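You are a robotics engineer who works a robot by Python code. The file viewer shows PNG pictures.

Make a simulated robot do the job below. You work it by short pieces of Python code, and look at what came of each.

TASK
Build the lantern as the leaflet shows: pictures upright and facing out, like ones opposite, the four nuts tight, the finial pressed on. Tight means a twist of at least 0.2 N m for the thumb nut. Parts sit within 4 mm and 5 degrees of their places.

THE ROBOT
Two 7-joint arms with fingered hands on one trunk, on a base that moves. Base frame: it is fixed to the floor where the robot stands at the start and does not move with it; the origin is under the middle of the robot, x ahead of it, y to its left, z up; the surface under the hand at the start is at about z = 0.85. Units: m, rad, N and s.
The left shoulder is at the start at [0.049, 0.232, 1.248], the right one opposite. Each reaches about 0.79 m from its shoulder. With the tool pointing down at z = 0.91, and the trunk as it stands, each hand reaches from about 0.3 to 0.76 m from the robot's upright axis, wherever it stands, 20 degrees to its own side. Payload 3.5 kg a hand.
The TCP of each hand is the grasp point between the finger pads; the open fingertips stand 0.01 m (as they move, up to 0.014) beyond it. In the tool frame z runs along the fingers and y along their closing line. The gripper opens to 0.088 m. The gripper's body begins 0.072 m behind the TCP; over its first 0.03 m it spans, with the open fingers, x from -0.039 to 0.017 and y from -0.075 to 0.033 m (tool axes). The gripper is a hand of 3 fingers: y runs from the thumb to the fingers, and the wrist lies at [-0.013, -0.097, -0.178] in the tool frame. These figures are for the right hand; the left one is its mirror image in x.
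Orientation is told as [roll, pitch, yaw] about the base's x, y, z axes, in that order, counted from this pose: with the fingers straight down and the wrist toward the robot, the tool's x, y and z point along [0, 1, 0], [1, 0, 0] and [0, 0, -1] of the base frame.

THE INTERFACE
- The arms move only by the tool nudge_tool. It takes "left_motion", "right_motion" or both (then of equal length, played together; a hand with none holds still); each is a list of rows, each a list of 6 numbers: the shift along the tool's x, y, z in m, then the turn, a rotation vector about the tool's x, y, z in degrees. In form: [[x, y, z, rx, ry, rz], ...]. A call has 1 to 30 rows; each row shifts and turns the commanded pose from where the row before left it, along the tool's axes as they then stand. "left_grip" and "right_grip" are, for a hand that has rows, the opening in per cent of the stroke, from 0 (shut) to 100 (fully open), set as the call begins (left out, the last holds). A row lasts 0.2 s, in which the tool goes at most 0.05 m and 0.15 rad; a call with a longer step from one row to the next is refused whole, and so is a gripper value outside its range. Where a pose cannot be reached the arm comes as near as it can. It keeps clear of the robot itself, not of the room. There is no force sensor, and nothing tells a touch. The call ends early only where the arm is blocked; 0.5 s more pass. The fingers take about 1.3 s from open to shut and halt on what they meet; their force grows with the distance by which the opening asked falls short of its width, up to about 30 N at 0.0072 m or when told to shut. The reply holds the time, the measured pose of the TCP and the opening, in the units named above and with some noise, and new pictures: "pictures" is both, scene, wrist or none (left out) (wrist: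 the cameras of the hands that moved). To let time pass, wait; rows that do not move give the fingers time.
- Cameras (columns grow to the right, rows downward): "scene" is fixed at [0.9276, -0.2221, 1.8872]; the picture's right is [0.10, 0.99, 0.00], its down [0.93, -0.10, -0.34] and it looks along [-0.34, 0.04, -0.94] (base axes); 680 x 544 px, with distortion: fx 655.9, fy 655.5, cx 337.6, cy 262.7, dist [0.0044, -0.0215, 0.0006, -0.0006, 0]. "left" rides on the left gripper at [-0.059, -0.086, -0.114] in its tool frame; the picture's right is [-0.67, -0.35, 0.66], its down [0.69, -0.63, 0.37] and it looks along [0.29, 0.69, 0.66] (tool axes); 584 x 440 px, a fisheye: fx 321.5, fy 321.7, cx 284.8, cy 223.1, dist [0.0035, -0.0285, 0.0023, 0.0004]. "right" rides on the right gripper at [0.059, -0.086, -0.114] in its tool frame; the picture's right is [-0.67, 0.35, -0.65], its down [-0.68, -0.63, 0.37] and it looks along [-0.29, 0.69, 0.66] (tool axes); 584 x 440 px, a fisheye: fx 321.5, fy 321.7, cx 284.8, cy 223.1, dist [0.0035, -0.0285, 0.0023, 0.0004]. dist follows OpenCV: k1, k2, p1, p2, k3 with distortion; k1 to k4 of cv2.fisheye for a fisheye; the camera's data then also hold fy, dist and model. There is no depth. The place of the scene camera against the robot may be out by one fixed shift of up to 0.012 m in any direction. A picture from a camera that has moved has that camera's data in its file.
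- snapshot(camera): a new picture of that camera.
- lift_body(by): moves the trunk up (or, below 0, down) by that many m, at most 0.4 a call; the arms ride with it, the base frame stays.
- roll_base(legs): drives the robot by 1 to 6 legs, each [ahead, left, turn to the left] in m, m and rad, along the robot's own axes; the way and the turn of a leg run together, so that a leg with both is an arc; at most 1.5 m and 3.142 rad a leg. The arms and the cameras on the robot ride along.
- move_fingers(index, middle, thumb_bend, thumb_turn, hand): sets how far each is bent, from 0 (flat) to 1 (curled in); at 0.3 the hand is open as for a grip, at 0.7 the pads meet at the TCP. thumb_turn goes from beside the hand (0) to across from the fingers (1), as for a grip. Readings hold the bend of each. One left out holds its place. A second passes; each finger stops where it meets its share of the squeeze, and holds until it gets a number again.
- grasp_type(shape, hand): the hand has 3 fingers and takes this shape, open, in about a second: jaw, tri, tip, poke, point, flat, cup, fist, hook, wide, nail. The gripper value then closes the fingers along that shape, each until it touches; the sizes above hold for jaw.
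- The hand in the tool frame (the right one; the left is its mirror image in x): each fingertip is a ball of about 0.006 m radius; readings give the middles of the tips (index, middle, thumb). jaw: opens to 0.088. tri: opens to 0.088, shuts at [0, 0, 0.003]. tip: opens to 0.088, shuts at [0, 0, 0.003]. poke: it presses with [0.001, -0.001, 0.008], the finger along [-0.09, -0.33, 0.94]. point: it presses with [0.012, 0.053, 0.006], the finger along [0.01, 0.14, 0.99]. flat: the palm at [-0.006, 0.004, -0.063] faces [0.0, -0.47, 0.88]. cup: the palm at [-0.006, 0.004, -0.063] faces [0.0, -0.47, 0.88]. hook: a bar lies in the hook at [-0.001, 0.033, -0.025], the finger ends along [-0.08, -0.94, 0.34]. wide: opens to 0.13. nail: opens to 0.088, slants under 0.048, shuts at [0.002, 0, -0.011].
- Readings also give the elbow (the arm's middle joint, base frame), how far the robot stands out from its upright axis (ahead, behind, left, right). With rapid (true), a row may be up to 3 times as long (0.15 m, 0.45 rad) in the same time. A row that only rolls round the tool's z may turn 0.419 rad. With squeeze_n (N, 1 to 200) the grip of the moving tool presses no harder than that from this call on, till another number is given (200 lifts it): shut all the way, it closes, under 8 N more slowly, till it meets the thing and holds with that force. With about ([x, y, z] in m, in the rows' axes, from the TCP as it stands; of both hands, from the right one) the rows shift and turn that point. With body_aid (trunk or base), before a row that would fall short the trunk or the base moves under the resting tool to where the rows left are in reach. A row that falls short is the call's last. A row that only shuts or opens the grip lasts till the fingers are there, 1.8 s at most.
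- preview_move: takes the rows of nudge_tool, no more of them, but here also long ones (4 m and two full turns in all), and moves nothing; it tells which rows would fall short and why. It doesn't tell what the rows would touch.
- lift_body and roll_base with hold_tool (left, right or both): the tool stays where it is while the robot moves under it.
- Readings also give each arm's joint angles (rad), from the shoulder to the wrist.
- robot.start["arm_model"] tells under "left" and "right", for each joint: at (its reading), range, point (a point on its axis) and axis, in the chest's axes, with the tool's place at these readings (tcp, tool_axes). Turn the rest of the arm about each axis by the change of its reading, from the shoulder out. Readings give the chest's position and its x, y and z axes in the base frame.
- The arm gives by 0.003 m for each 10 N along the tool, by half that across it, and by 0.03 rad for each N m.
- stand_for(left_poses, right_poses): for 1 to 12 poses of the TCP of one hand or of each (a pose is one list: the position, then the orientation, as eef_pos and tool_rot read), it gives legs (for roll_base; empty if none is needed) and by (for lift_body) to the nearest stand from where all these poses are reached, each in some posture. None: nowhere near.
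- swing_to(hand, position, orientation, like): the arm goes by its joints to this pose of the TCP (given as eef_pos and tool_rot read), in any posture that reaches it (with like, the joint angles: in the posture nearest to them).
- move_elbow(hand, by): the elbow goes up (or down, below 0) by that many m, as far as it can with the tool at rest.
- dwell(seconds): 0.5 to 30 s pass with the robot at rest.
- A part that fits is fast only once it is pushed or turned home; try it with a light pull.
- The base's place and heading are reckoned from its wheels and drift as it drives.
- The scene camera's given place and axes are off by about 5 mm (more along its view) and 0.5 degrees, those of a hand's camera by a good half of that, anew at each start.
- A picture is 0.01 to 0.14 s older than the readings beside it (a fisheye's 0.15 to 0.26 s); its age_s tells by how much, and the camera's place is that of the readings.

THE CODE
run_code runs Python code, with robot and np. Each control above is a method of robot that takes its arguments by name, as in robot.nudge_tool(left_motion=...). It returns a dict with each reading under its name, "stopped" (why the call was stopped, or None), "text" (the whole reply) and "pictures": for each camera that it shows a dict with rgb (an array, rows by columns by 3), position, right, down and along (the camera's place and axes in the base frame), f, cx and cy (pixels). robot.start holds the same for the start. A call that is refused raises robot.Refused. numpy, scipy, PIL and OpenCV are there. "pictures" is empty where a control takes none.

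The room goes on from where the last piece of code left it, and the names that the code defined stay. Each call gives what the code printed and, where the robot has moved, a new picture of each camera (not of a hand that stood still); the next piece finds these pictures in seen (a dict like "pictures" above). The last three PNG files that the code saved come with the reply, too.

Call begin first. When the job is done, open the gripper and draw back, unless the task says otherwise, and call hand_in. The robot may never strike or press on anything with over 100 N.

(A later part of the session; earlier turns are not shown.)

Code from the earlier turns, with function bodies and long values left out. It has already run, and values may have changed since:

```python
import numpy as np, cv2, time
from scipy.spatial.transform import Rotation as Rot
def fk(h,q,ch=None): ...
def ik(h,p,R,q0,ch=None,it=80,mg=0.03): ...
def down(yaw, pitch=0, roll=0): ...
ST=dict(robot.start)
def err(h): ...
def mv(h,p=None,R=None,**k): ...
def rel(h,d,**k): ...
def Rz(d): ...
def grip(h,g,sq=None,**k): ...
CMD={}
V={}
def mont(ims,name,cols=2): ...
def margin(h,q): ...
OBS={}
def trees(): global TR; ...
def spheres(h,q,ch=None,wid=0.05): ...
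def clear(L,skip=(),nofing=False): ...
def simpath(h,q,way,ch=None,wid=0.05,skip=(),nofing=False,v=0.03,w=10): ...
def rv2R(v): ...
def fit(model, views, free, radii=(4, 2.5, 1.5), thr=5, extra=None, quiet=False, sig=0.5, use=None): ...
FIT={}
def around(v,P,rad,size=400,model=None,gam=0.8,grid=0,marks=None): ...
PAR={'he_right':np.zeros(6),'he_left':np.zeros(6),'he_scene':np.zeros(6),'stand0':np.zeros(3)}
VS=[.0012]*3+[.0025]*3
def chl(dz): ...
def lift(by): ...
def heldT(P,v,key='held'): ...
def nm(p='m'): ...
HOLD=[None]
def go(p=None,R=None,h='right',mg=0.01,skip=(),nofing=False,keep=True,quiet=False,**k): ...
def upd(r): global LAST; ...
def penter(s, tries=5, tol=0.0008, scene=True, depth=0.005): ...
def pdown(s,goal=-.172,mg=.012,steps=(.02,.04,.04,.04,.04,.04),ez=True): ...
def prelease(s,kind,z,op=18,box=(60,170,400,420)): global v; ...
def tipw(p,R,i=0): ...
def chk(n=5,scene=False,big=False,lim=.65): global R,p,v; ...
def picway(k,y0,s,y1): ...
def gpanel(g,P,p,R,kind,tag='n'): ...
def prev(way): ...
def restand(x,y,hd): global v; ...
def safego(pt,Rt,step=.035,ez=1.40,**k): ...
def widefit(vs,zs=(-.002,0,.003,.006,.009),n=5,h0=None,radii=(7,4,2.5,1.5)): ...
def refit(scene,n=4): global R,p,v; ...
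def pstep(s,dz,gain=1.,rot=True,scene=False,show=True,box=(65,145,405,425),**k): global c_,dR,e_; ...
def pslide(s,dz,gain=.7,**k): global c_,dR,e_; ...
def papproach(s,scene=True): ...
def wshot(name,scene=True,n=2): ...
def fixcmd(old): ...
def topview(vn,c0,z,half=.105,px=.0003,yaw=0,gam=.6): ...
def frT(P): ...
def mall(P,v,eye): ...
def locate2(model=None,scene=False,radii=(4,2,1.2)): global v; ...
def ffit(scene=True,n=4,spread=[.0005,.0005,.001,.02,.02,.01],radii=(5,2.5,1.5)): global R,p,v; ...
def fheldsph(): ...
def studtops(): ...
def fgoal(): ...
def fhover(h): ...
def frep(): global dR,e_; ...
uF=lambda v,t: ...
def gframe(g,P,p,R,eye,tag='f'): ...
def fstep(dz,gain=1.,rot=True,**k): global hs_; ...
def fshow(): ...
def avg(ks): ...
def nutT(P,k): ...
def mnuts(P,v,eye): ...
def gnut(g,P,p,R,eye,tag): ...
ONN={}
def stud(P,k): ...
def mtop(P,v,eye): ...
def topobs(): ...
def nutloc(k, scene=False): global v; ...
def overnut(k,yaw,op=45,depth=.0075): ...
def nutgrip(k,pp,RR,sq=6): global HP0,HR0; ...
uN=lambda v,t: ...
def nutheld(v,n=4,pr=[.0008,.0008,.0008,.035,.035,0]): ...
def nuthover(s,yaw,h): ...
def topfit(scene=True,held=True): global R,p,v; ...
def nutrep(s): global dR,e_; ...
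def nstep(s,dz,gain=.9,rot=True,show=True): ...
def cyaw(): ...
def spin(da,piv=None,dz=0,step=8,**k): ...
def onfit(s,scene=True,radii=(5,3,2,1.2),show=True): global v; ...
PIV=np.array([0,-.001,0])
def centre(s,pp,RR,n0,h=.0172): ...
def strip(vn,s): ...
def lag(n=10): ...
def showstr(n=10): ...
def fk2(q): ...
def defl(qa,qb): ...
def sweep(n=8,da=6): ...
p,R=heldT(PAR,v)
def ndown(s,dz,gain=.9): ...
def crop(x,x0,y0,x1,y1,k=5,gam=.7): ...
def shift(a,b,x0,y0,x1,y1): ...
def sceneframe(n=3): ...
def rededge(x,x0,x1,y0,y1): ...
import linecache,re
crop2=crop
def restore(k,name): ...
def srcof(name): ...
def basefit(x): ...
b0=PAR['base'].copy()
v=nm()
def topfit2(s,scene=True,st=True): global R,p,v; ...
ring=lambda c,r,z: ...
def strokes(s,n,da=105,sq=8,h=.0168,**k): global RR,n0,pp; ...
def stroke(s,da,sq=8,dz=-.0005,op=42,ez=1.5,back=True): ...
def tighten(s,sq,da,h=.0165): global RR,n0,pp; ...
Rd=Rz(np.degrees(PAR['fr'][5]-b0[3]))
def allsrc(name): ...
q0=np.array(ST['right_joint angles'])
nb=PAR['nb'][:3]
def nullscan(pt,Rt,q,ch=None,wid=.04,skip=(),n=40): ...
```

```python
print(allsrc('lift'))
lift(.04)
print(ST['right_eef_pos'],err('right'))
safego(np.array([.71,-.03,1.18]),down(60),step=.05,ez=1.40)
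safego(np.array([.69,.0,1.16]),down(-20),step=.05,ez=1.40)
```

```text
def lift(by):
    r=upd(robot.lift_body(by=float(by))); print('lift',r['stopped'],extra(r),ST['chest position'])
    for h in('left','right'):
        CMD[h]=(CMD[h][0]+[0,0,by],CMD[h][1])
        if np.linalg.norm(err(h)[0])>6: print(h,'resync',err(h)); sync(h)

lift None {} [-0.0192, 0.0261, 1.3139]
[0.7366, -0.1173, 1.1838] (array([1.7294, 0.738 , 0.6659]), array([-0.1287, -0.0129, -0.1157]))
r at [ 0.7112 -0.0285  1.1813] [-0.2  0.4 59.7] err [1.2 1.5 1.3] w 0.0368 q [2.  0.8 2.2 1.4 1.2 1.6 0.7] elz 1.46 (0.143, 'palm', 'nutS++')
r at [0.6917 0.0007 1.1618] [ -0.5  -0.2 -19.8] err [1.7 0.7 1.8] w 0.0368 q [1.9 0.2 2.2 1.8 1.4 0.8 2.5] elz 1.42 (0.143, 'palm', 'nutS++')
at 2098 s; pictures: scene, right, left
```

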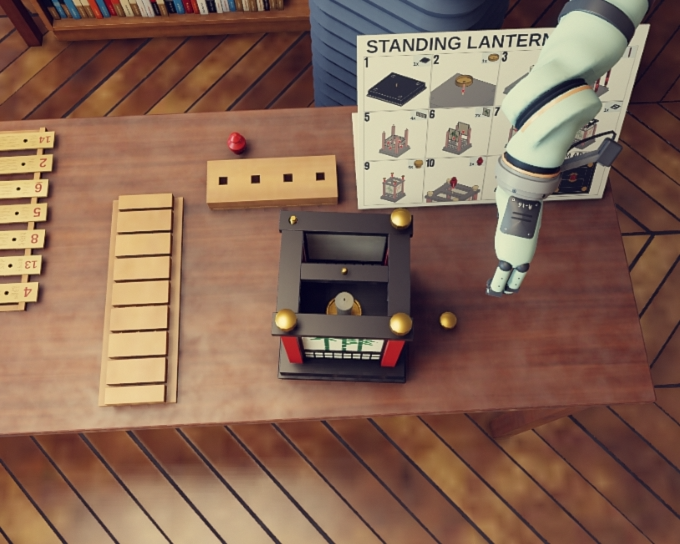

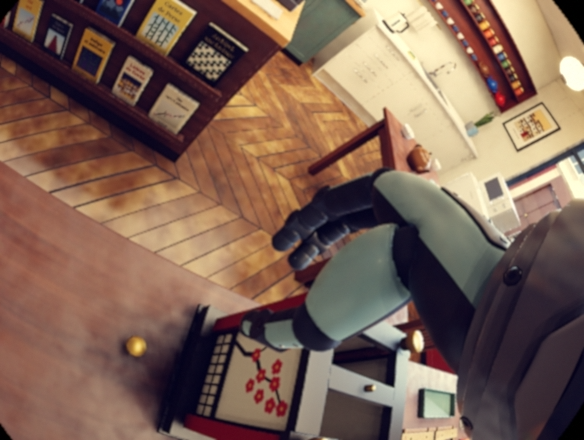

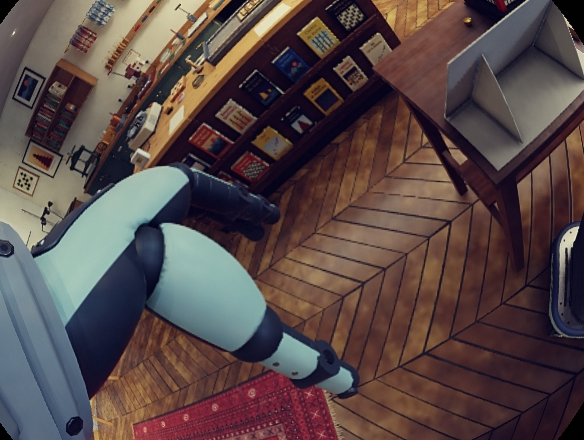

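```python
def stepto(pt,Rt=None,step=.025,lim=.02,skip=(),**k):
    pc,Rc=CMD['right']; Rt=Rc if Rt is None else Rt; rv=Rot.from_matrix(Rt@Rc.T).as_rotvec(); n=max(1,int(np.ceil(max(np.linalg.norm(pt-pc)/step,np.degrees(np.linalg.norm(rv))/10))))
    for i in range(n):
        mv('right',pc+(pt-pc)*(i+1)/n,rv2R(rv*(i+1)/n)@Rc,quiet=True,v=.012,**k)
        q=np.array(ST['right_joint angles']); c1=clear(spheres('right',q,wid=ST['right_grip_width']),skip,True); e1=ST['right_elbow'][2]
        if q[2]<2.40: upd(robot.move_elbow(hand='right',by=.04))
        q=np.array(ST['right_joint angles']); c2=clear(spheres('right',q,wid=ST['right_grip_width']),skip,True)
        print(np.round(ST['right_eef_pos'],3),c1,round(e1,3),'->',c2,round(ST['right_elbow'][2],3),q.round(1))
        assert c2[0]>lim
stepto(np.array([.682,-.005,.97]),step=.04,skip=('nutb',))
stepto(nb+[0,.003,.05],step=.02,skip=('nutb',))
pp,RR=nutloc('b')
mont([around(v,PAR['nb'][:3]+[0,0,.01],.035,size=600,gam=.6,model=m_) for m_ in(None,mtop)],'a.png',cols=2)
```

```text
[ 0.69  -0.001  1.124] (0.115, 'palm', 'nutS++') 1.398 -> (0.114, 'palm', 'nutS++') 1.432 [2.  0.3 2.3 1.8 1.5 0.5 2.4]
[ 0.689 -0.002  1.085] (0.091, 'palm', 'nutS++') 1.382 -> (0.09, 'palm', 'nutS++') 1.416 [1.9 0.3 2.4 1.8 1.7 0.5 2.3]
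[ 0.687 -0.002  1.048] (0.064, 'palm', 'frame') 1.36 -> (0.066, 'palm', 'frame') 1.401 [1.9 0.4 2.5 1.8 1.9 0.4 2.1]
[ 0.685 -0.005  1.01 ] (0.05, 'palm', 'frame') 1.346 -> (0.05, 'palm', 'frame') 1.346 [1.7 0.3 2.5 1.7 2.  0.5 2.2]
[ 0.685 -0.006  0.971] (0.044, 'wrist', 'frame') 1.299 -> (0.044, 'wrist', 'frame') 1.299 [1.5 0.2 2.4 1.7 2.1 0.6 2.2]
[ 0.683 -0.008  0.953] (0.04, 'wrist', 'frame') 1.283 -> (0.04, 'wrist', 'frame') 1.283 [1.5 0.2 2.4 1.6 2.1 0.5 2.2]
[ 0.681 -0.01   0.937] (0.039, 'wrist', 'frame') 1.269 -> (0.039, 'wrist', 'frame') 1.269 [1.5 0.2 2.4 1.6 2.1 0.5 2.2]
[ 0.682 -0.012  0.92 ] (0.04, 'wrist', 'frame') 1.253 -> (0.04, 'wrist', 'frame') 1.253 [1.4 0.2 2.4 1.6 2.2 0.5 2.2]
[ 0.68  -0.013  0.903] (0.039, 'fore', 'frame') 1.238 -> (0.039, 'fore', 'frame') 1.238 [1.4 0.2 2.4 1.5 2.2 0.5 2.2]
m337 seen-cmd [ 0.9 -1.4  1.5] 27 0.45
at 2110 s; pictures: scene, right, a.png
```

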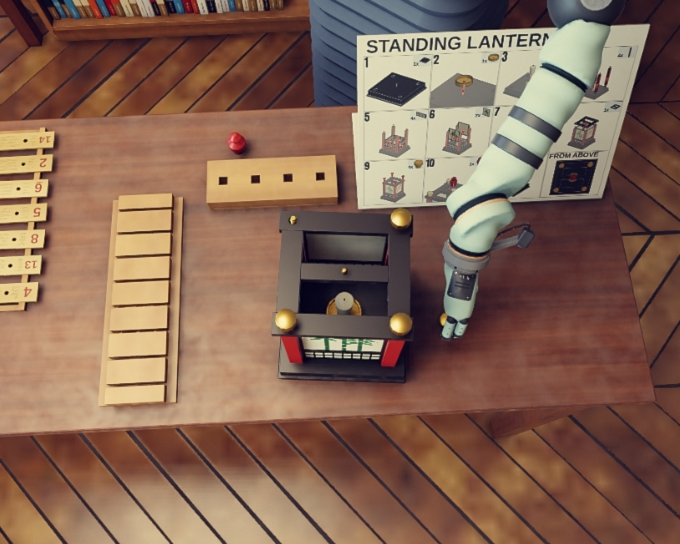

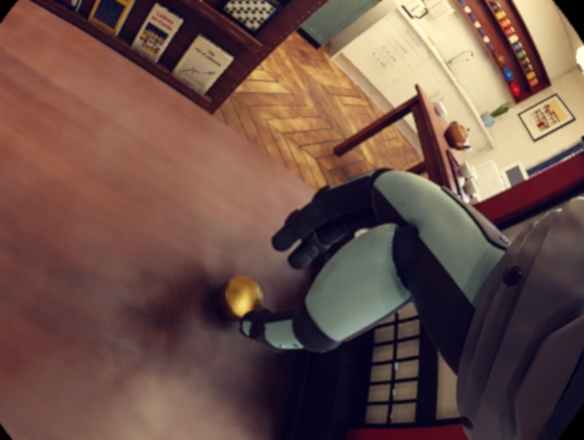

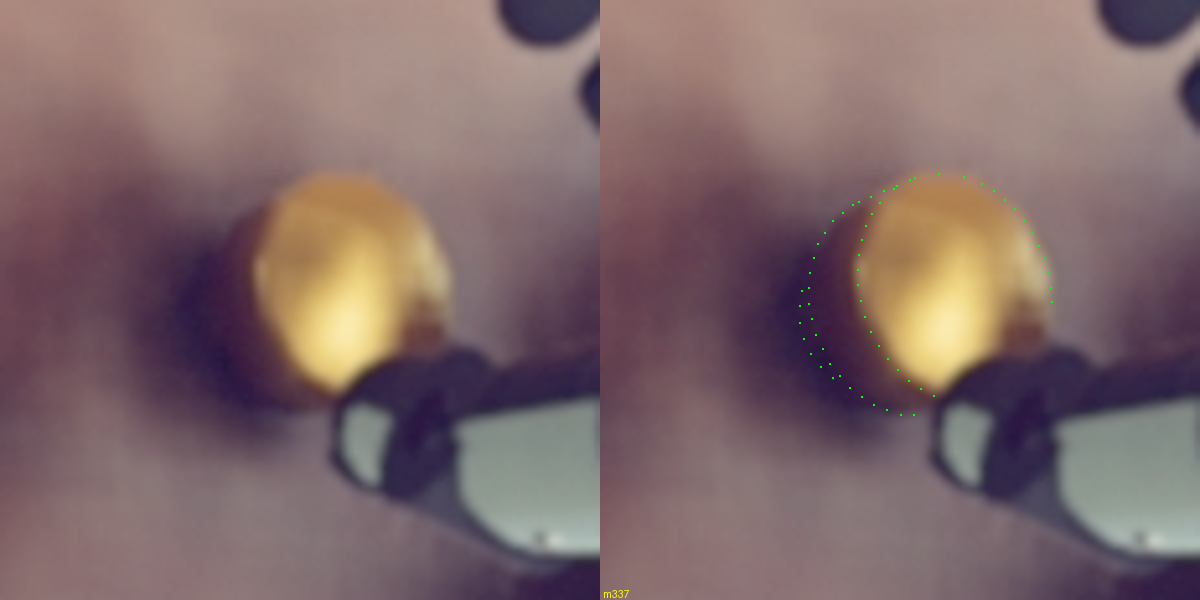

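```python
grip('right',45,quiet=True); tg=nb+[0,0,.0168]; d=pp-CMD['right'][0]
stepto(tg-d*.9,step=.017,skip=('nutb',)); pp,RR=nutloc('b'); print('off',((pp-tg)*1000).round(1))
if np.abs(pp-tg).max()>.001: rel('right',(tg-pp)*.8,v=.002,quiet=True); pp,RR=nutloc('b'); print('off',((pp-tg)*1000).round(1))
print(ST['right_eef_pos'],[((pp+RR@t_-nb)*1000).round(1) for t_ in np.array(ST['right_fingertips'])])
mont([around(v,PAR['nb'][:3]+[0,0,.01],.035,size=600,gam=.6,model=m_) for m_ in(None,mtop)],'a.png',cols=2)
```

```text
[ 0.68  -0.014  0.891] (0.038, 'fore', 'frame') 1.23 -> (0.038, 'fore', 'frame') 1.23 [1.3 0.2 2.4 1.5 2.2 0.5 2.3]
[ 0.68  -0.014  0.879] (0.04, 'fore', 'frame') 1.222 -> (0.04, 'fore', 'frame') 1.222 [1.3 0.2 2.4 1.4 2.2 0.5 2.3]
[ 0.678 -0.014  0.868] (0.042, 'wrist', 'P-+') 1.217 -> (0.042, 'wrist', 'P-+') 1.217 [1.3 0.2 2.4 1.4 2.3 0.5 2.3]
m338 seen-cmd [ 0.  -0.9  1.7] 16 0.51
off [-0.8  0.4  0.3]
[0.6784, -0.0142, 0.8683] [array([25.5, -2.2, 13.8]), array([ 20.7, -15.2,  14.2]), array([-25.3,   9.3,  15.3])]
at 2113 s; pictures: scene, right, a.png
```

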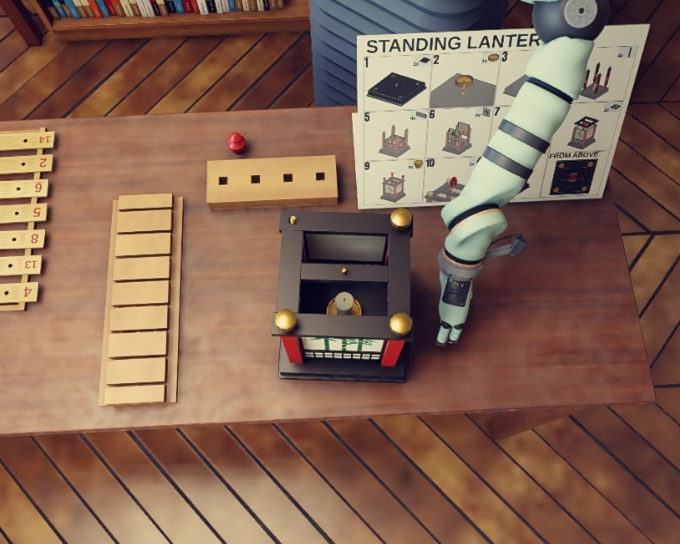

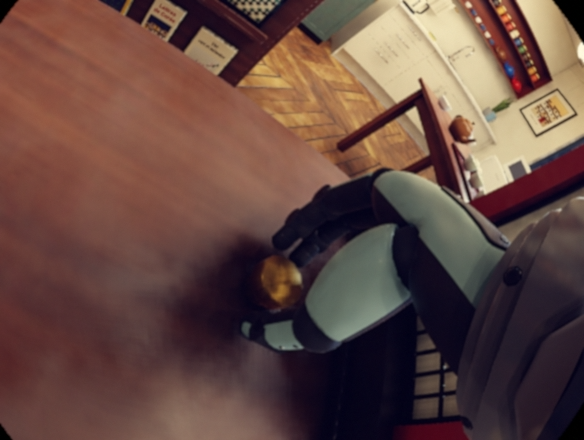

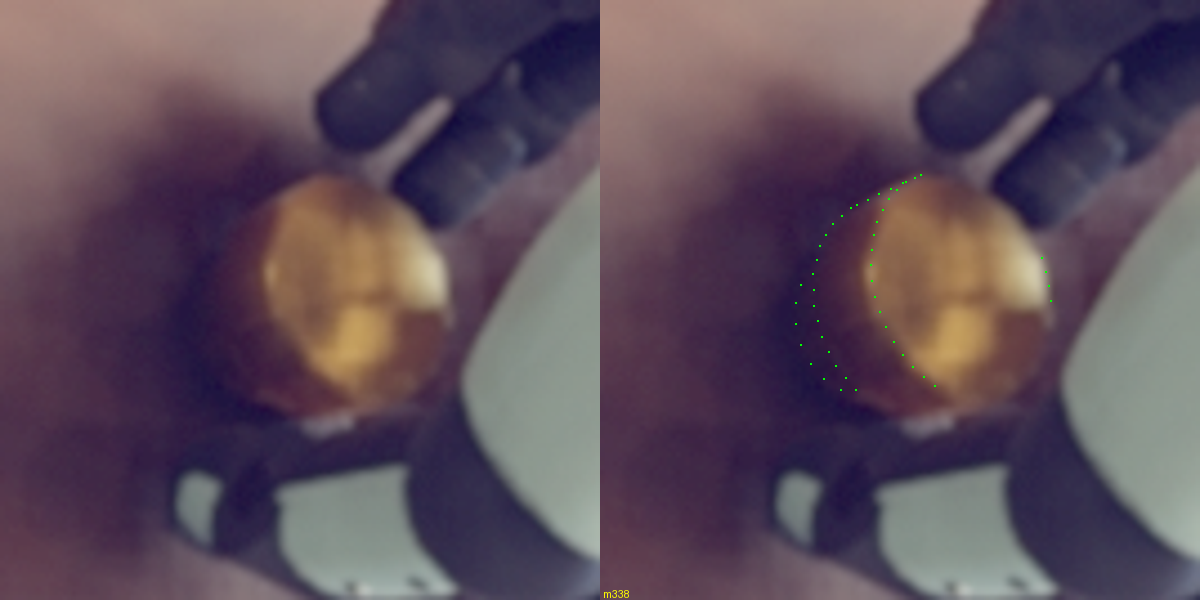

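```python
nutgrip('b',pp,RR); print(PAR['held'])
stepto(np.array([.682,-.005,.97]),step=.03)
stepto(np.array([.69,0,1.16]),step=.05)
safego(np.array([.68,-.08,1.17]),down(60),step=.05,ez=1.38)
s='--'
q0=np.array(ST['right_joint angles'])
for y0_,y1_ in((155,50),(140,35),(120,15),(100,-5)):
    pt,Rt=nuthover(s,y0_,.0)
    for dz in (0,-.04):
        o=simpath('right',q0,[(pt+[0,0,.05],Rt),(pt,Rt),(pt,down(y1_))],ch=chl(dz),wid=.03,nofing=True,skip=('P--',)); print(y0_,y1_,dz,o)
```

```text
r at [ 0.6784 -0.0141  0.8682] [ -0.2   0.  -20.1] err [ 0.5 -0.   2.3] [-0.2  0.1 -0.1] w 0.0231 t 2114.4
0.0213 [[0.0075, 0.0161, 0.0033], [-0.0069, 0.0162, 0.0032], [0.0007, -0.0178, 0.0029]]
0.0215
[-0.0001  0.0009  0.0041  0.      0.      0.    ]
[ 0.68  -0.01   0.913] (0.04, 'wrist', 'frame') 1.247 -> (0.04, 'wrist', 'frame') 1.247 [1.4 0.2 2.4 1.5 2.2 0.5 2.3]
[ 0.682 -0.007  0.942] (0.039, 'wrist', 'frame') 1.273 -> (0.039, 'wrist', 'frame') 1.273 [1.5 0.2 2.4 1.6 2.1 0.5 2.2]
[ 0.684 -0.006  0.972] (0.044, 'wrist', 'frame') 1.299 -> (0.044, 'wrist', 'frame') 1.299 [1.5 0.2 2.4 1.7 2.1 0.6 2.2]
[ 0.685 -0.005  1.02 ] (0.05, 'palm', 'frame') 1.34 -> (0.052, 'palm', 'frame') 1.38 [1.8 0.4 2.5 1.7 2.  0.4 2.1]
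[ 0.689 -0.003  1.066] (0.076, 'palm', 'frame') 1.411 -> (0.076, 'palm', 'frame') 1.411 [1.9 0.4 2.5 1.8 1.8 0.4 2.2]
[0.69  0.    1.115] (0.108, 'palm', 'nutS++') 1.426 -> (0.107, 'palm', 'nutS++') 1.469 [2.  0.4 2.5 1.8 1.5 0.3 2.4]
[ 0.692 -0.     1.161] (0.143, 'palm', 'nutS++') 1.467 -> (0.142, 'palm', 'nutS++') 1.503 [2.2 0.5 2.5 1.8 1.1 0.3 2.7]
r at [ 0.6825 -0.0798  1.1717] [ 0.1  0.1 59.9] err [2.5 0.2 1.7] w 0.0208 q [2.3 1.1 2.4 1.5 1.  1.2 0.7] elz 1.52 (0.124, 'palm', 'nutS++')
155 50 0 {'mm': 0.03, 'm6': 1.94, 'n6': 1.32, 'cl': (0.083, 'palm', 'frame'), 'ez': 1.44, 'qend': array([1.85, 1.16, 2.14, 1.77, 1.11, 1.78, 0.08])}
155 50 -0.04 {'mm': 0.05, 'm6': 2.06, 'n6': 1.32, 'cl': (0.083, 'palm', 'frame'), 'ez': 1.44, 'qend': array([2.47, 1.28, 1.93, 1.77, 0.94, 1.32, 0.36])}
140 35 0 {'mm': 0.03, 'm6': 1.92, 'n6': 0.93, 'cl': (0.083, 'palm', 'frame'), 'ez': 1.45, 'qend': array([2.66, 1.37, 1.93, 1.86, 1.2 , 0.93, 0.48])}
140 35 -0.04 {'mm': 0.16, 'm6': 2.03, 'n6': 1.22, 'cl': (0.083, 'palm', 'frame'), 'ez': 1.44, 'qend': array([2.44, 1.21, 1.93, 1.89, 1.17, 1.22, 0.47])}
120 15 0 {'mm': 0.17, 'm6': 1.82, 'n6': 0.99, 'cl': (0.083, 'palm', 'frame'), 'ez': 1.46, 'qend': array([2.38, 1.22, 2.06, 2.01, 1.6 , 0.99, 0.52])}
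120 15 -0.04 {'mm': 0.23, 'm6': 1.92, 'n6': 1.08, 'cl': (0.083, 'palm', 'frame'), 'ez': 1.45, 'qend': array([2.38, 1.11, 1.96, 2.03, 1.48, 1.08, 0.63])}
100 -5 0 {'mm': 0.23, 'm6': 1.68, 'n6': 0.84, 'cl': (0.083, 'palm', 'frame'), 'ez': 1.48, 'qend': array([2.32, 1.12, 2.12, 2.11, 1.94, 0.84, 0.67])}
100 -5 -0.04 {'mm': 0.24, 'm6': 1.77, 'n6': 0.93, 'cl': (0.083, 'palm', 'frame'), 'ez': 1.46, 'qend': array([2.3 , 0.99, 2.01, 2.13, 1.76, 0.93, 0.86])}
at 2135 s; pictures: scene, right
```

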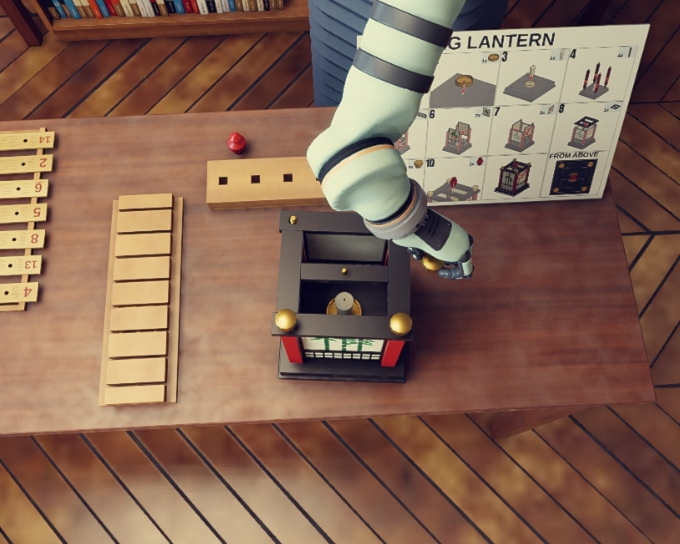

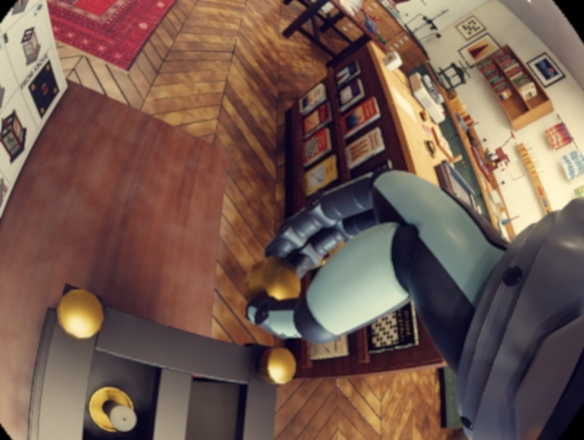

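```python
pt,Rt=nuthover(s,130,.016)
safego(pt+[0,0,.035],Rt,step=.05,ez=1.40)
go(pt,Rt,v=.008)
def topfit2(s,scene=True,st=False):
    global v,p,R
    v=nm(); wshot(v,scene=scene,n=2); vs=[v]+[v+'s']*scene
    V[v]['polys']=V[v]['polys']+[[(247,250),(310,250),(310,315),(247,315)]]
    fit(mtop,vs,{'fr':[.001,.001,0,0,0,.008],'v_'+v:VS},radii=(6,4,2,1.2),quiet=True,use=lambda v,t:t[:2]=='fo')
    if st: fit(mtop,vs,{'st'+s:[.0007,.0007,0]},radii=(3,2,1.2),quiet=True,use=lambda v,t:t=='S'+s)
    print(v,'frame',(PAR['fr'][[0,1,5]]*1000).round(1),len(FIT[v][1]),np.median(np.abs(FIT[v][1])).round(2),'st',(PAR['st'+s]*1000).round(1))
    PAR['held'][3:]=0; PAR['held'][:2]=[-.0015,-.001]
    nutheld(v,pr=[.0004,.0002,.001,.003,.003,0]); p,R=heldT(PAR,v); nutrep(s)
    mont([around(x,p+[0,0,.005],.03,size=500,gam=.6,model=m_) for x in (v,v+'s') for m_ in(None,mtop)],'a.png',cols=2)
topfit2(s,st=True)
```

```text
r at [ 0.5813 -0.2422  1.1647] [ -0.4  -0.1 130.2] err [ 1.5 -0.4  1.8] w 0.0221 q [ 2.5  1.5  2.3  1.2 -0.3  1.9 -0.3] elz 1.49 (0.131, 'palm', 'P--')
r at [ 0.5824 -0.2409  1.1297] [ -0.3   0.  130. ] err [2.6 0.9 1.8] w 0.0216 q [ 2.4  1.6  2.4  1.2 -0.3  1.8 -0.3] elz 1.47 (0.095, 'palm', 'P--')
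m339 frame [ 657.3 -181.3 -130.5] 11 0.39 st [-70.3 -68.6  17.9]
held 0.44 [ -0.1  -0.5   4.8 -25.  -12.4   0. ]
foot-stud [ 2.4 -2.7 18.6] tilt [1.5 0.4 0. ]
at 2142 s; pictures: scene, right, a.png
```

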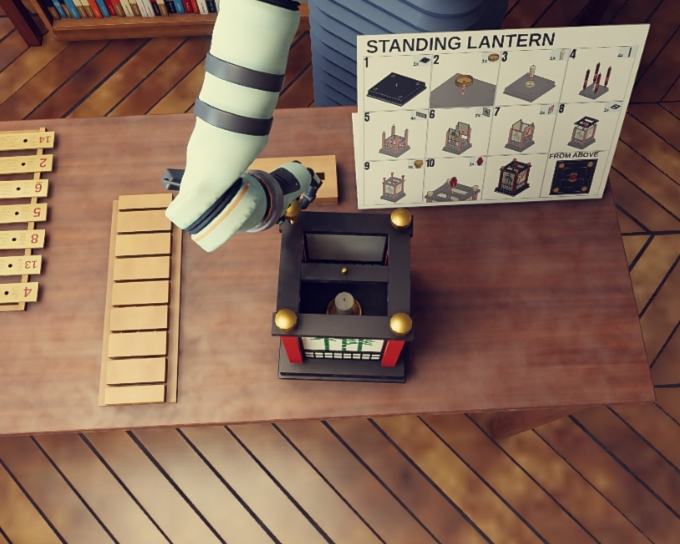

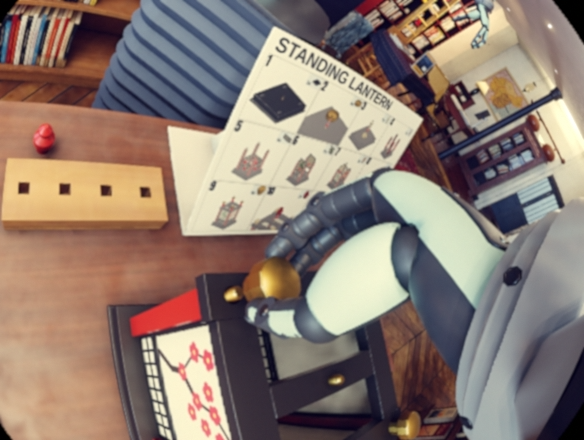

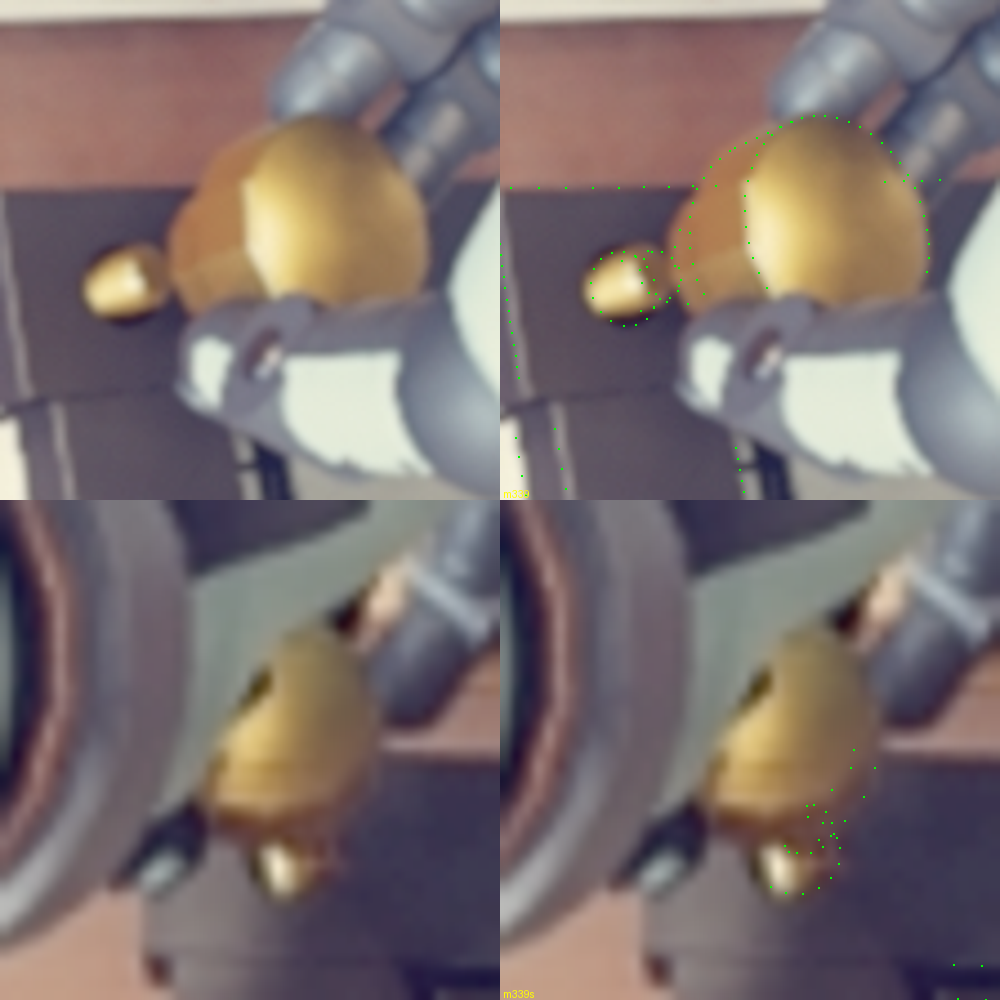

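```python
PAR['st--'][:2]=[-.0699,-.0692]; nutrep(s)
ndown(s,-.008); ndown(s,-.005); ndown(s,-.003,gain=.6)
```

```text
foot-stud [ 2.  -2.1 18.6] tilt [1.5 0.4 0. ]
m340 frame [ 657.4 -181.3 -129.9] 231 0.3 st [-69.9 -69.2  17.9]
held 0.45 [ -0.3  -0.5   4.9 -25.2 -12.5   0. ]
foot-stud [ 1.3 -0.5 10.3] tilt [1.6 0.4 0. ]
err [2.8 0.2 1. ] w 0.0216
m341 frame [ 657.4 -181.3 -130.6] 232 0.28 st [-69.9 -69.2  17.9]
held 0.41 [ -0.3  -0.5   4.9 -25.2 -12.6   0. ]
foot-stud [-0.8  0.8  5.2] tilt [1.6 0.3 0. ]
err [0.8 1.  2.4] w 0.0216
m342 frame [ 657.4 -181.3 -130.8] 257 0.34 st [-69.9 -69.2  17.9]
held 0.48 [ -0.4  -0.4   4.8  27.6 -13.4   0. ]
foot-stud [ 0.5 -0.4  2.6] tilt [-0.7 -1.7 -0. ]
err [3.1 0.9 2.1] w 0.0216
at 2147 s; pictures: scene, right, a.png
```

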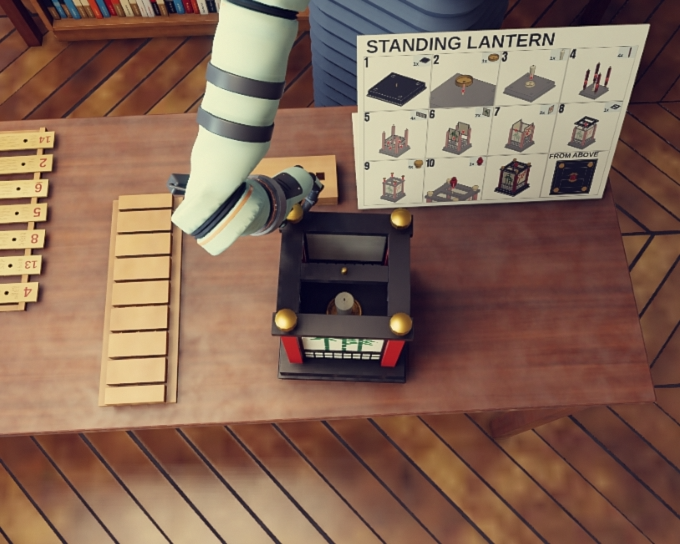

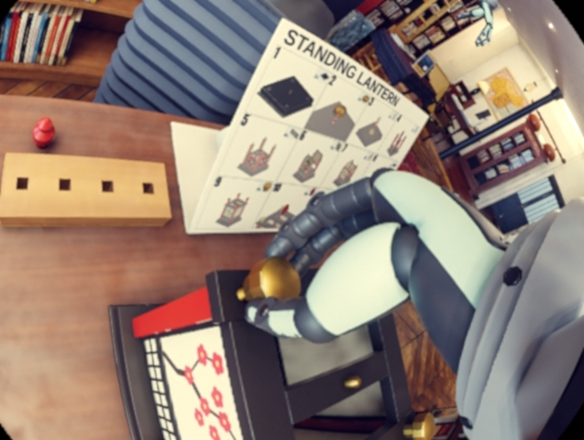

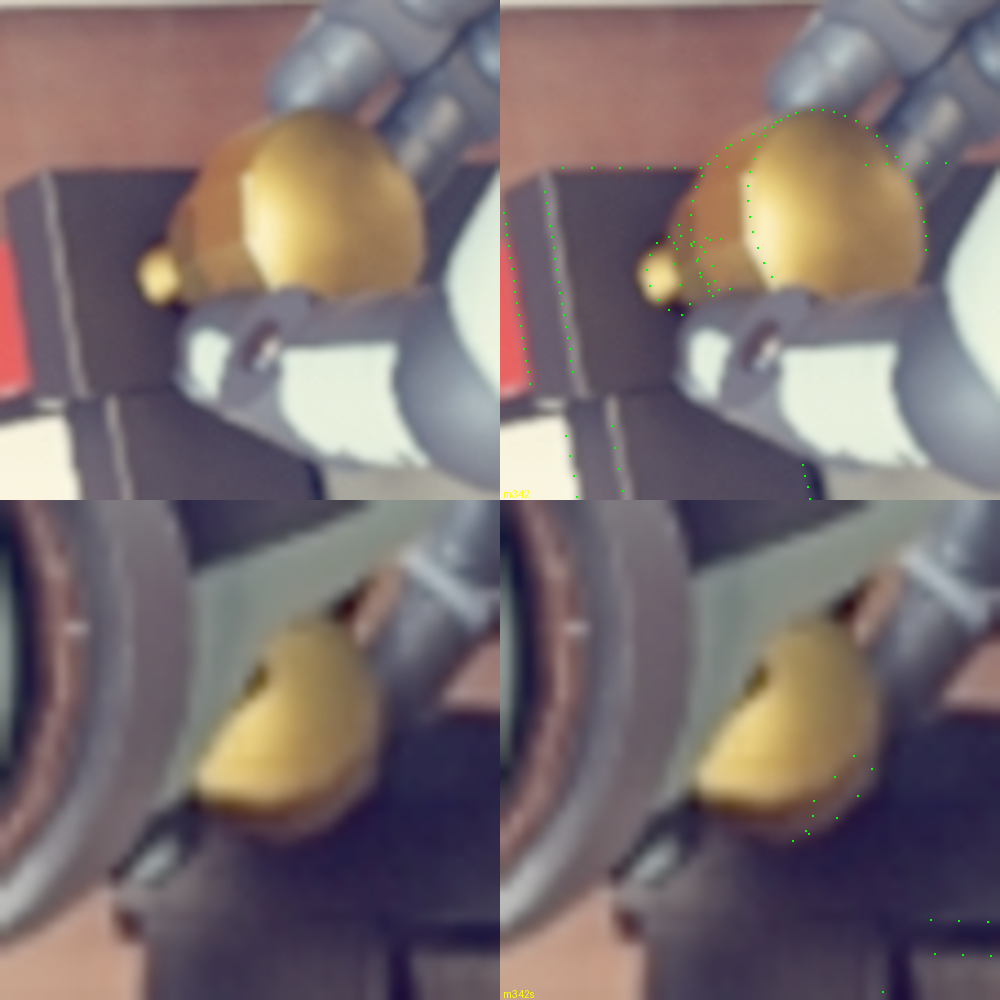

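```python
rel('right',(0,-.0004,-.002),v=.002,quiet=True); topfit2(s); print(err('right')[0].round(1),ST['right_eef_pos'])
for i in range(3):
    rel('right',(0,0,-.0018),v=.002,quiet=True); topfit2(s); print(err('right')[0].round(1),ST['right_eef_pos'])
```

```text
m343 frame [ 657.3 -181.3 -131.5] 227 0.33 st [-69.9 -69.2  17.9]
held 0.45 [ -0.2  -0.5   4.9 -25.  -12.4   0. ]
foot-stud [-0.1 -1.5  0.2] tilt [1.8 0.4 0. ]
[ 2.1 -0.7  1.2] [0.5794, -0.241, 1.1111]
m344 frame [ 657.3 -181.2 -132.2] 247 0.33 st [-69.9 -69.2  17.9]
held 0.45 [ -0.2  -0.5   4.9 -25.3 -12.6   0. ]
foot-stud [-0.4 -1.  -0.2] tilt [1.5 0.3 0. ]
[2.1 0.2 2.6] [0.5794, -0.2401, 1.1107]
m345 frame [ 657.3 -181.1 -131.5] 213 0.3 st [-69.9 -69.2  17.9]
held 0.49 [ -0.2  -0.4   4.3 -25.1 -12.4   0. ]
foot-stud [-0.2 -0.5 -0.7] tilt [1.7 0.3 0. ]
[3.1 0.9 3.6] [0.5804, -0.2394, 1.1099]
m346 frame [ 657.3 -181.1 -131.8] 253 0.34 st [-69.9 -69.2  17.9]
held 0.43 [ -0.3  -0.5   3.8 -25.3 -12.7   0. ]
foot-stud [-0.2 -0.6 -0.5] tilt [1.6 0.3 0. ]
[3.  0.8 4.8] [0.5803, -0.2395, 1.1093]
at 2151 s; pictures: scene, right, a.png
```

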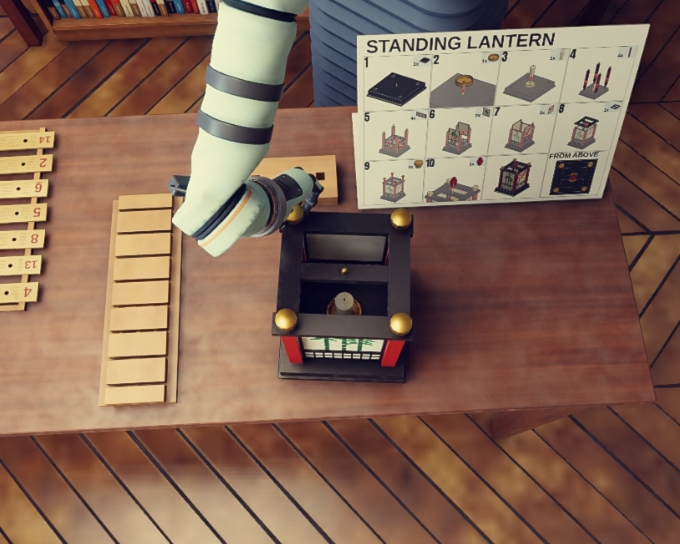

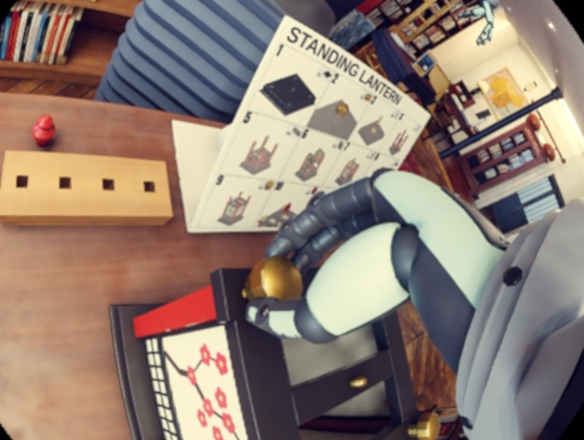

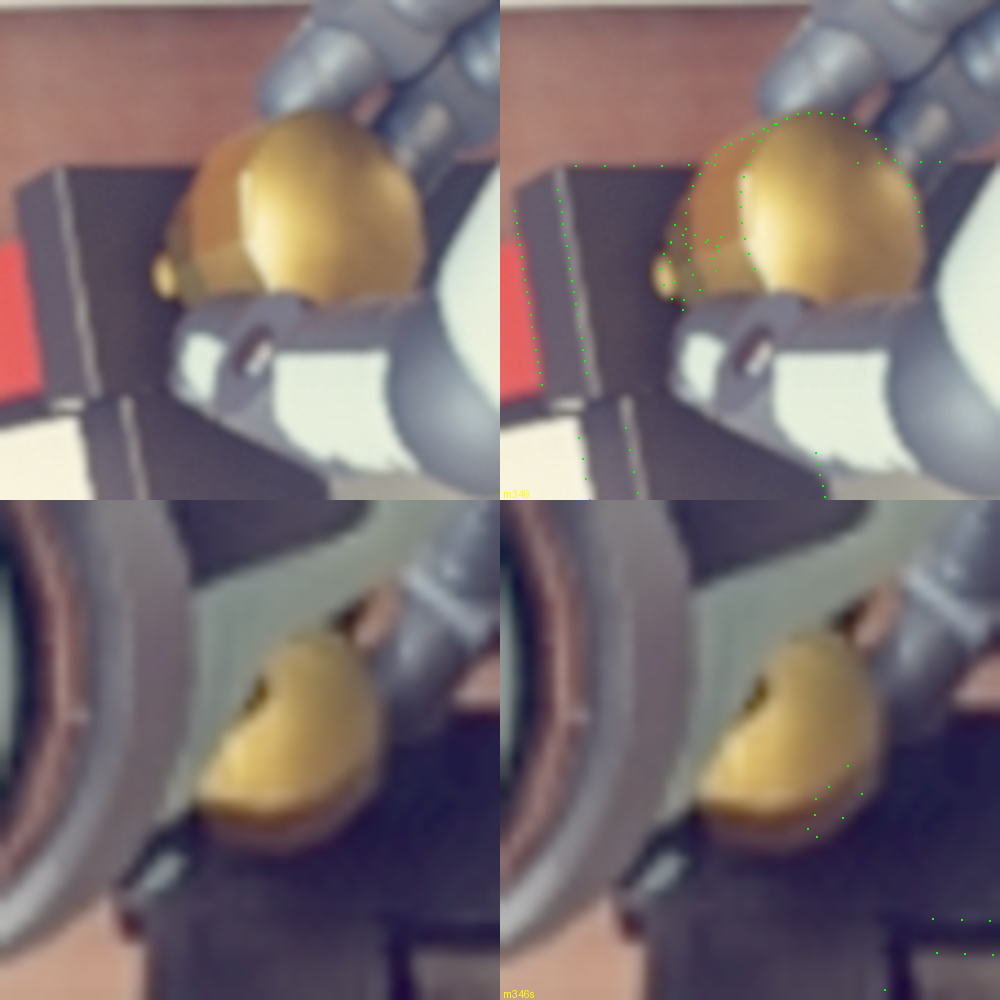

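```python
rel('right',(0,0,.001),v=.002,quiet=True); print(err('right')[0].round(1))
spin(-50,piv=PIV,dz=-.0002); spin(-50,piv=PIV,dz=-.0002); print(sceneframe(1),ST['right_eef_pos'])
v=nm(); wshot(v); va=v
for i in range(4):
    rel('right',(0,0,.0013),v=.002,quiet=True); print(err('right')[0].round(1),ST['right_eef_pos'][2],sceneframe(1))
v=nm(); wshot(v); vb=v
mont([crop2(x,225,240,325,340,6,.6) for x in (va,vb)],'a.png',cols=2)
```

```text
[3.  0.7 3.9]
yaw 80 err [2.3 0.5 3. ] [-0.07 -0.2  -0.14] w 0.0219 q [2.4 1.5 2.1 1.5 0.5 1.4 0.1] elz 1.49 t 2153.1
yaw 30 err [1.5 0.6 2.7] [-0.03  0.09 -0.05] w 0.0223 q [2.4 1.3 2.  1.9 1.4 1.1 0.4] elz 1.52 t 2154.9
[ 657.2 -181.7 -133.1] [0.5803, -0.2405, 1.1093]
[2.7 0.9 2.4] 1.1088 [ 657.4 -181.7 -132.7]
[2.8 0.6 1.3] 1.109 [ 657.5 -181.7 -132.1]
[2.  0.3 1.9] 1.1109 [ 657.6 -181.8 -131.7]
[ 3.6 -0.   0.3] 1.1106 [ 657.9 -181.8 -131.3]
at 2160 s; pictures: scene, right, a.png
```

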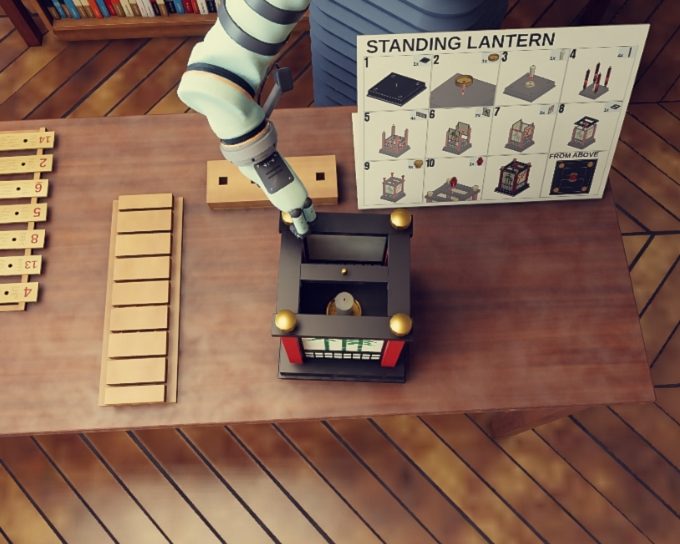

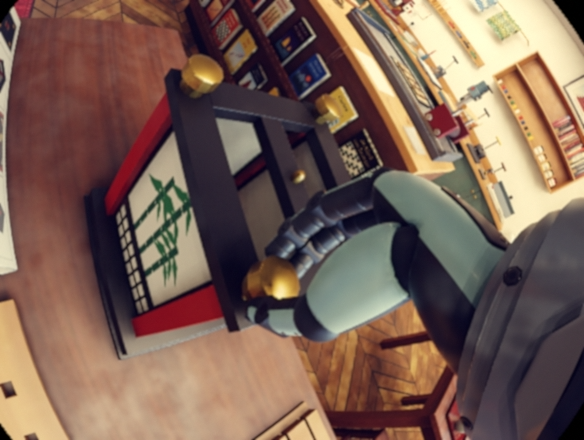

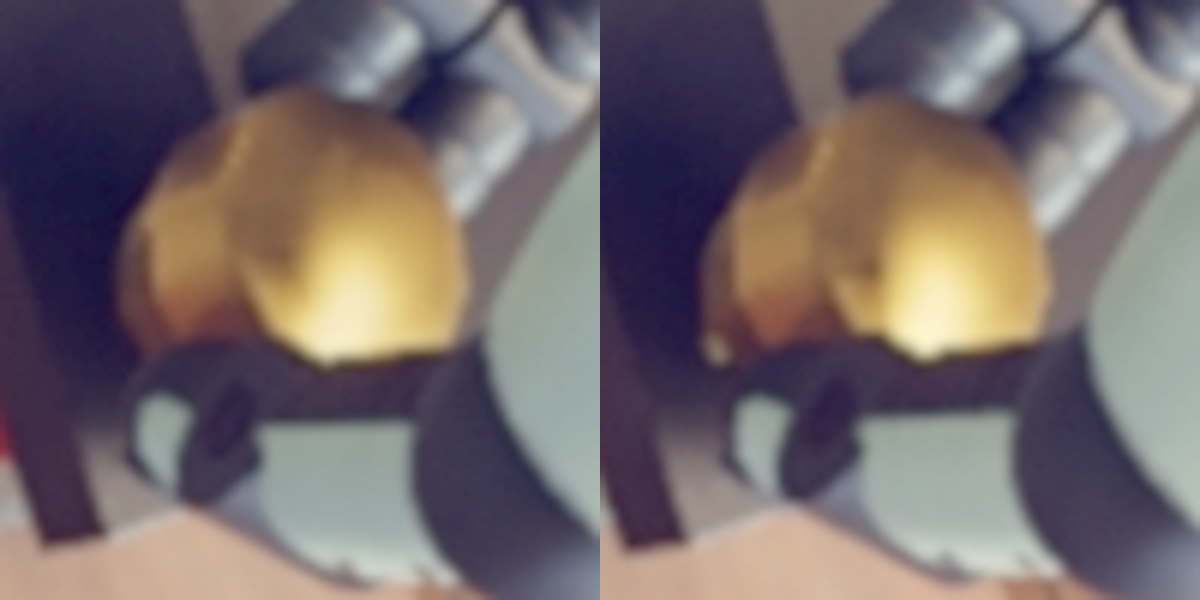

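```python
rel('right',(0,0,-.0035),v=.002,quiet=True); print(err('right')[0].round(1),sceneframe(1))
HOLD[0]=None; grip('right',45,quiet=True); ONN[s]=1; PAR['z'+s]=np.array([.0048])
spin(100,piv=PIV)
pp,RR,n0=onfit(s,radii=(8,5,3,2,1.2)); STR=[strip(v,s)]; TQ=[]
strokes(s,6,da=100,sq=8,ez=1.38)
```

```text
[2.1 1.7 2.1] [ 657.2 -181.6 -133.3]
yaw 130 err [4.  0.6 3.1] [-0.11  0.08  0.1 ] w 0.0388 q [ 2.4  1.6  2.5  1.2 -0.3  1.7 -0.2] elz 1.46 t 2165.7
m349 frame [ 657.3 -181.3 -131.5] 211 0.3 stud [-69.8 -69.5] gap [5.2] 0.57 tcp-foot [-0.5 -1.  18.9]
yaw 30 err [3.1 1.2 2.9] [-0.26  0.15  0.18] w 0.0175 q [2.4 1.3 2.  1.9 1.4 1.1 0.4] elz 1.52 t 2171.6
  torque est 0.03 [ 0.7 -0.3  0.3] tips x [ 7.4 -6.4  0.1]
yaw 130 err [2.4 0.6 3.1] [-0.19  0.17 -0.3 ] w 0.035 q [ 2.4  1.6  2.5  1.2 -0.3  1.7 -0.2] elz 1.46 t 2176.9
m350 frame [ 657.3 -181.3 -132. ] 241 0.36 stud [-70.5 -70.2] gap [4.9] 0.55 tcp-foot [ 0.3  0.1 16.5]
yaw 30 err [1.2 0.9 2.7] [-0.25  0.02 -0.16] w 0.0168 q [2.5 1.3 2.  1.9 1.4 1.  0.4] elz 1.52 t 2183.2
  torque est -0.01 [-1.6 -0.1 -0.5] tips x [ 7.8 -8.3  0.5]
yaw 130 err [1.8 1.3 2.9] [-0.03  0.08 -0.07] w 0.0352 q [ 2.4  1.6  2.5  1.2 -0.4  1.7 -0.2] elz 1.46 t 2189.6
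m351 frame [ 657.7 -181.4 -131. ] 242 0.28 stud [-71.2 -70.2] gap [6.5] 0.58 tcp-foot [-0.1  2.4 15.2]
yaw 30 err [0.8 1.7 2.9] [-0.13  0.03 -0.11] w 0.0179 q [2.5 1.3 2.  1.9 1.3 1.  0.4] elz 1.53 t 2196.0
  torque est 0.01 [-1.7  1.1 -0.2] tips x [ 8.5 -7.6  0.8]
yaw 130 err [3.  1.9 1.7] [-0.15  0.13 -0.13] w 0.0369 q [ 2.5  1.6  2.5  1.2 -0.4  1.7 -0.1] elz 1.46 t 2202.4
m352 frame [ 657.6 -181.4 -130. ] 242 0.26 stud [-71.3 -70.1] gap [5.7] 0.56 tcp-foot [-0.5  2.1 17.1]
yaw 30 err [1.9 1.4 3.9] [-0.21  0.18 -0.11] w 0.0184 q [2.5 1.3 2.  1.9 1.3 1.  0.4] elz 1.53 t 2208.5
  torque est 0.01 [-1.4 -0.2 -0.1] tips x [ 7.1 -7.7  0.7]
yaw 130 err [1.1 0.6 2. ] [-0.17 -0.11 -0.3 ] w 0.0387 q [ 2.5  1.6  2.4  1.2 -0.4  1.7 -0.1] elz 1.46 t 2215.0
m353 frame [ 657.3 -181.1 -130.7] 226 0.27 stud [-71.1 -70.4] gap [3.8] 0.51 tcp-foot [-0.9 -0.2 19.1]
yaw 30 err [1.3 1.4 3.6] [-0.44  0.12 -0.39] w 0.0187 q [2.6 1.3 2.  1.9 1.4 0.9 0.4] elz 1.53 t 2221.0
  torque est -0.19 [-0.7 -1.  -0.3] tips x [ 7.9 -7.2 -0.7]
yaw 130 err [2.5 2.1 3.1] [-0.14  0.29 -0.12] w 0.0363 q [ 2.5  1.7  2.4  1.2 -0.4  1.7 -0.1] elz 1.46 t 2227.4
m354 frame [ 657.4 -181.3 -128.7] 276 0.86 stud [-71.9 -70.6] gap [3.4] 0.51 tcp-foot [-0.1  3.6 15.5]
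yaw 30 err [1.7 1.6 2.3] [-0.26  0.15 -0.11] w 0.0197 q [2.6 1.3 2.  1.9 1.3 0.9 0.4] elz 1.53 t 2233.4
  torque est 0.03 [-0.8  0.2 -0.7] tips x [ 7.3 -6.8 -0.4]
yaw 130 err [2.  2.2 4.6] [-0.15 -0.32 -0.12] w 0.0367 q [ 2.6  1.7  2.4  1.2 -0.4  1.7 -0.1] elz 1.46 t 2240.0
m355 frame [ 657.4 -181.2 -130.5] 267 0.28 stud [-71.9 -71. ] gap [2.6] 0.53 tcp-foot [-0.5  0.1 19.7]
at 2241 s; pictures: scene, right, a.png, b.png
```

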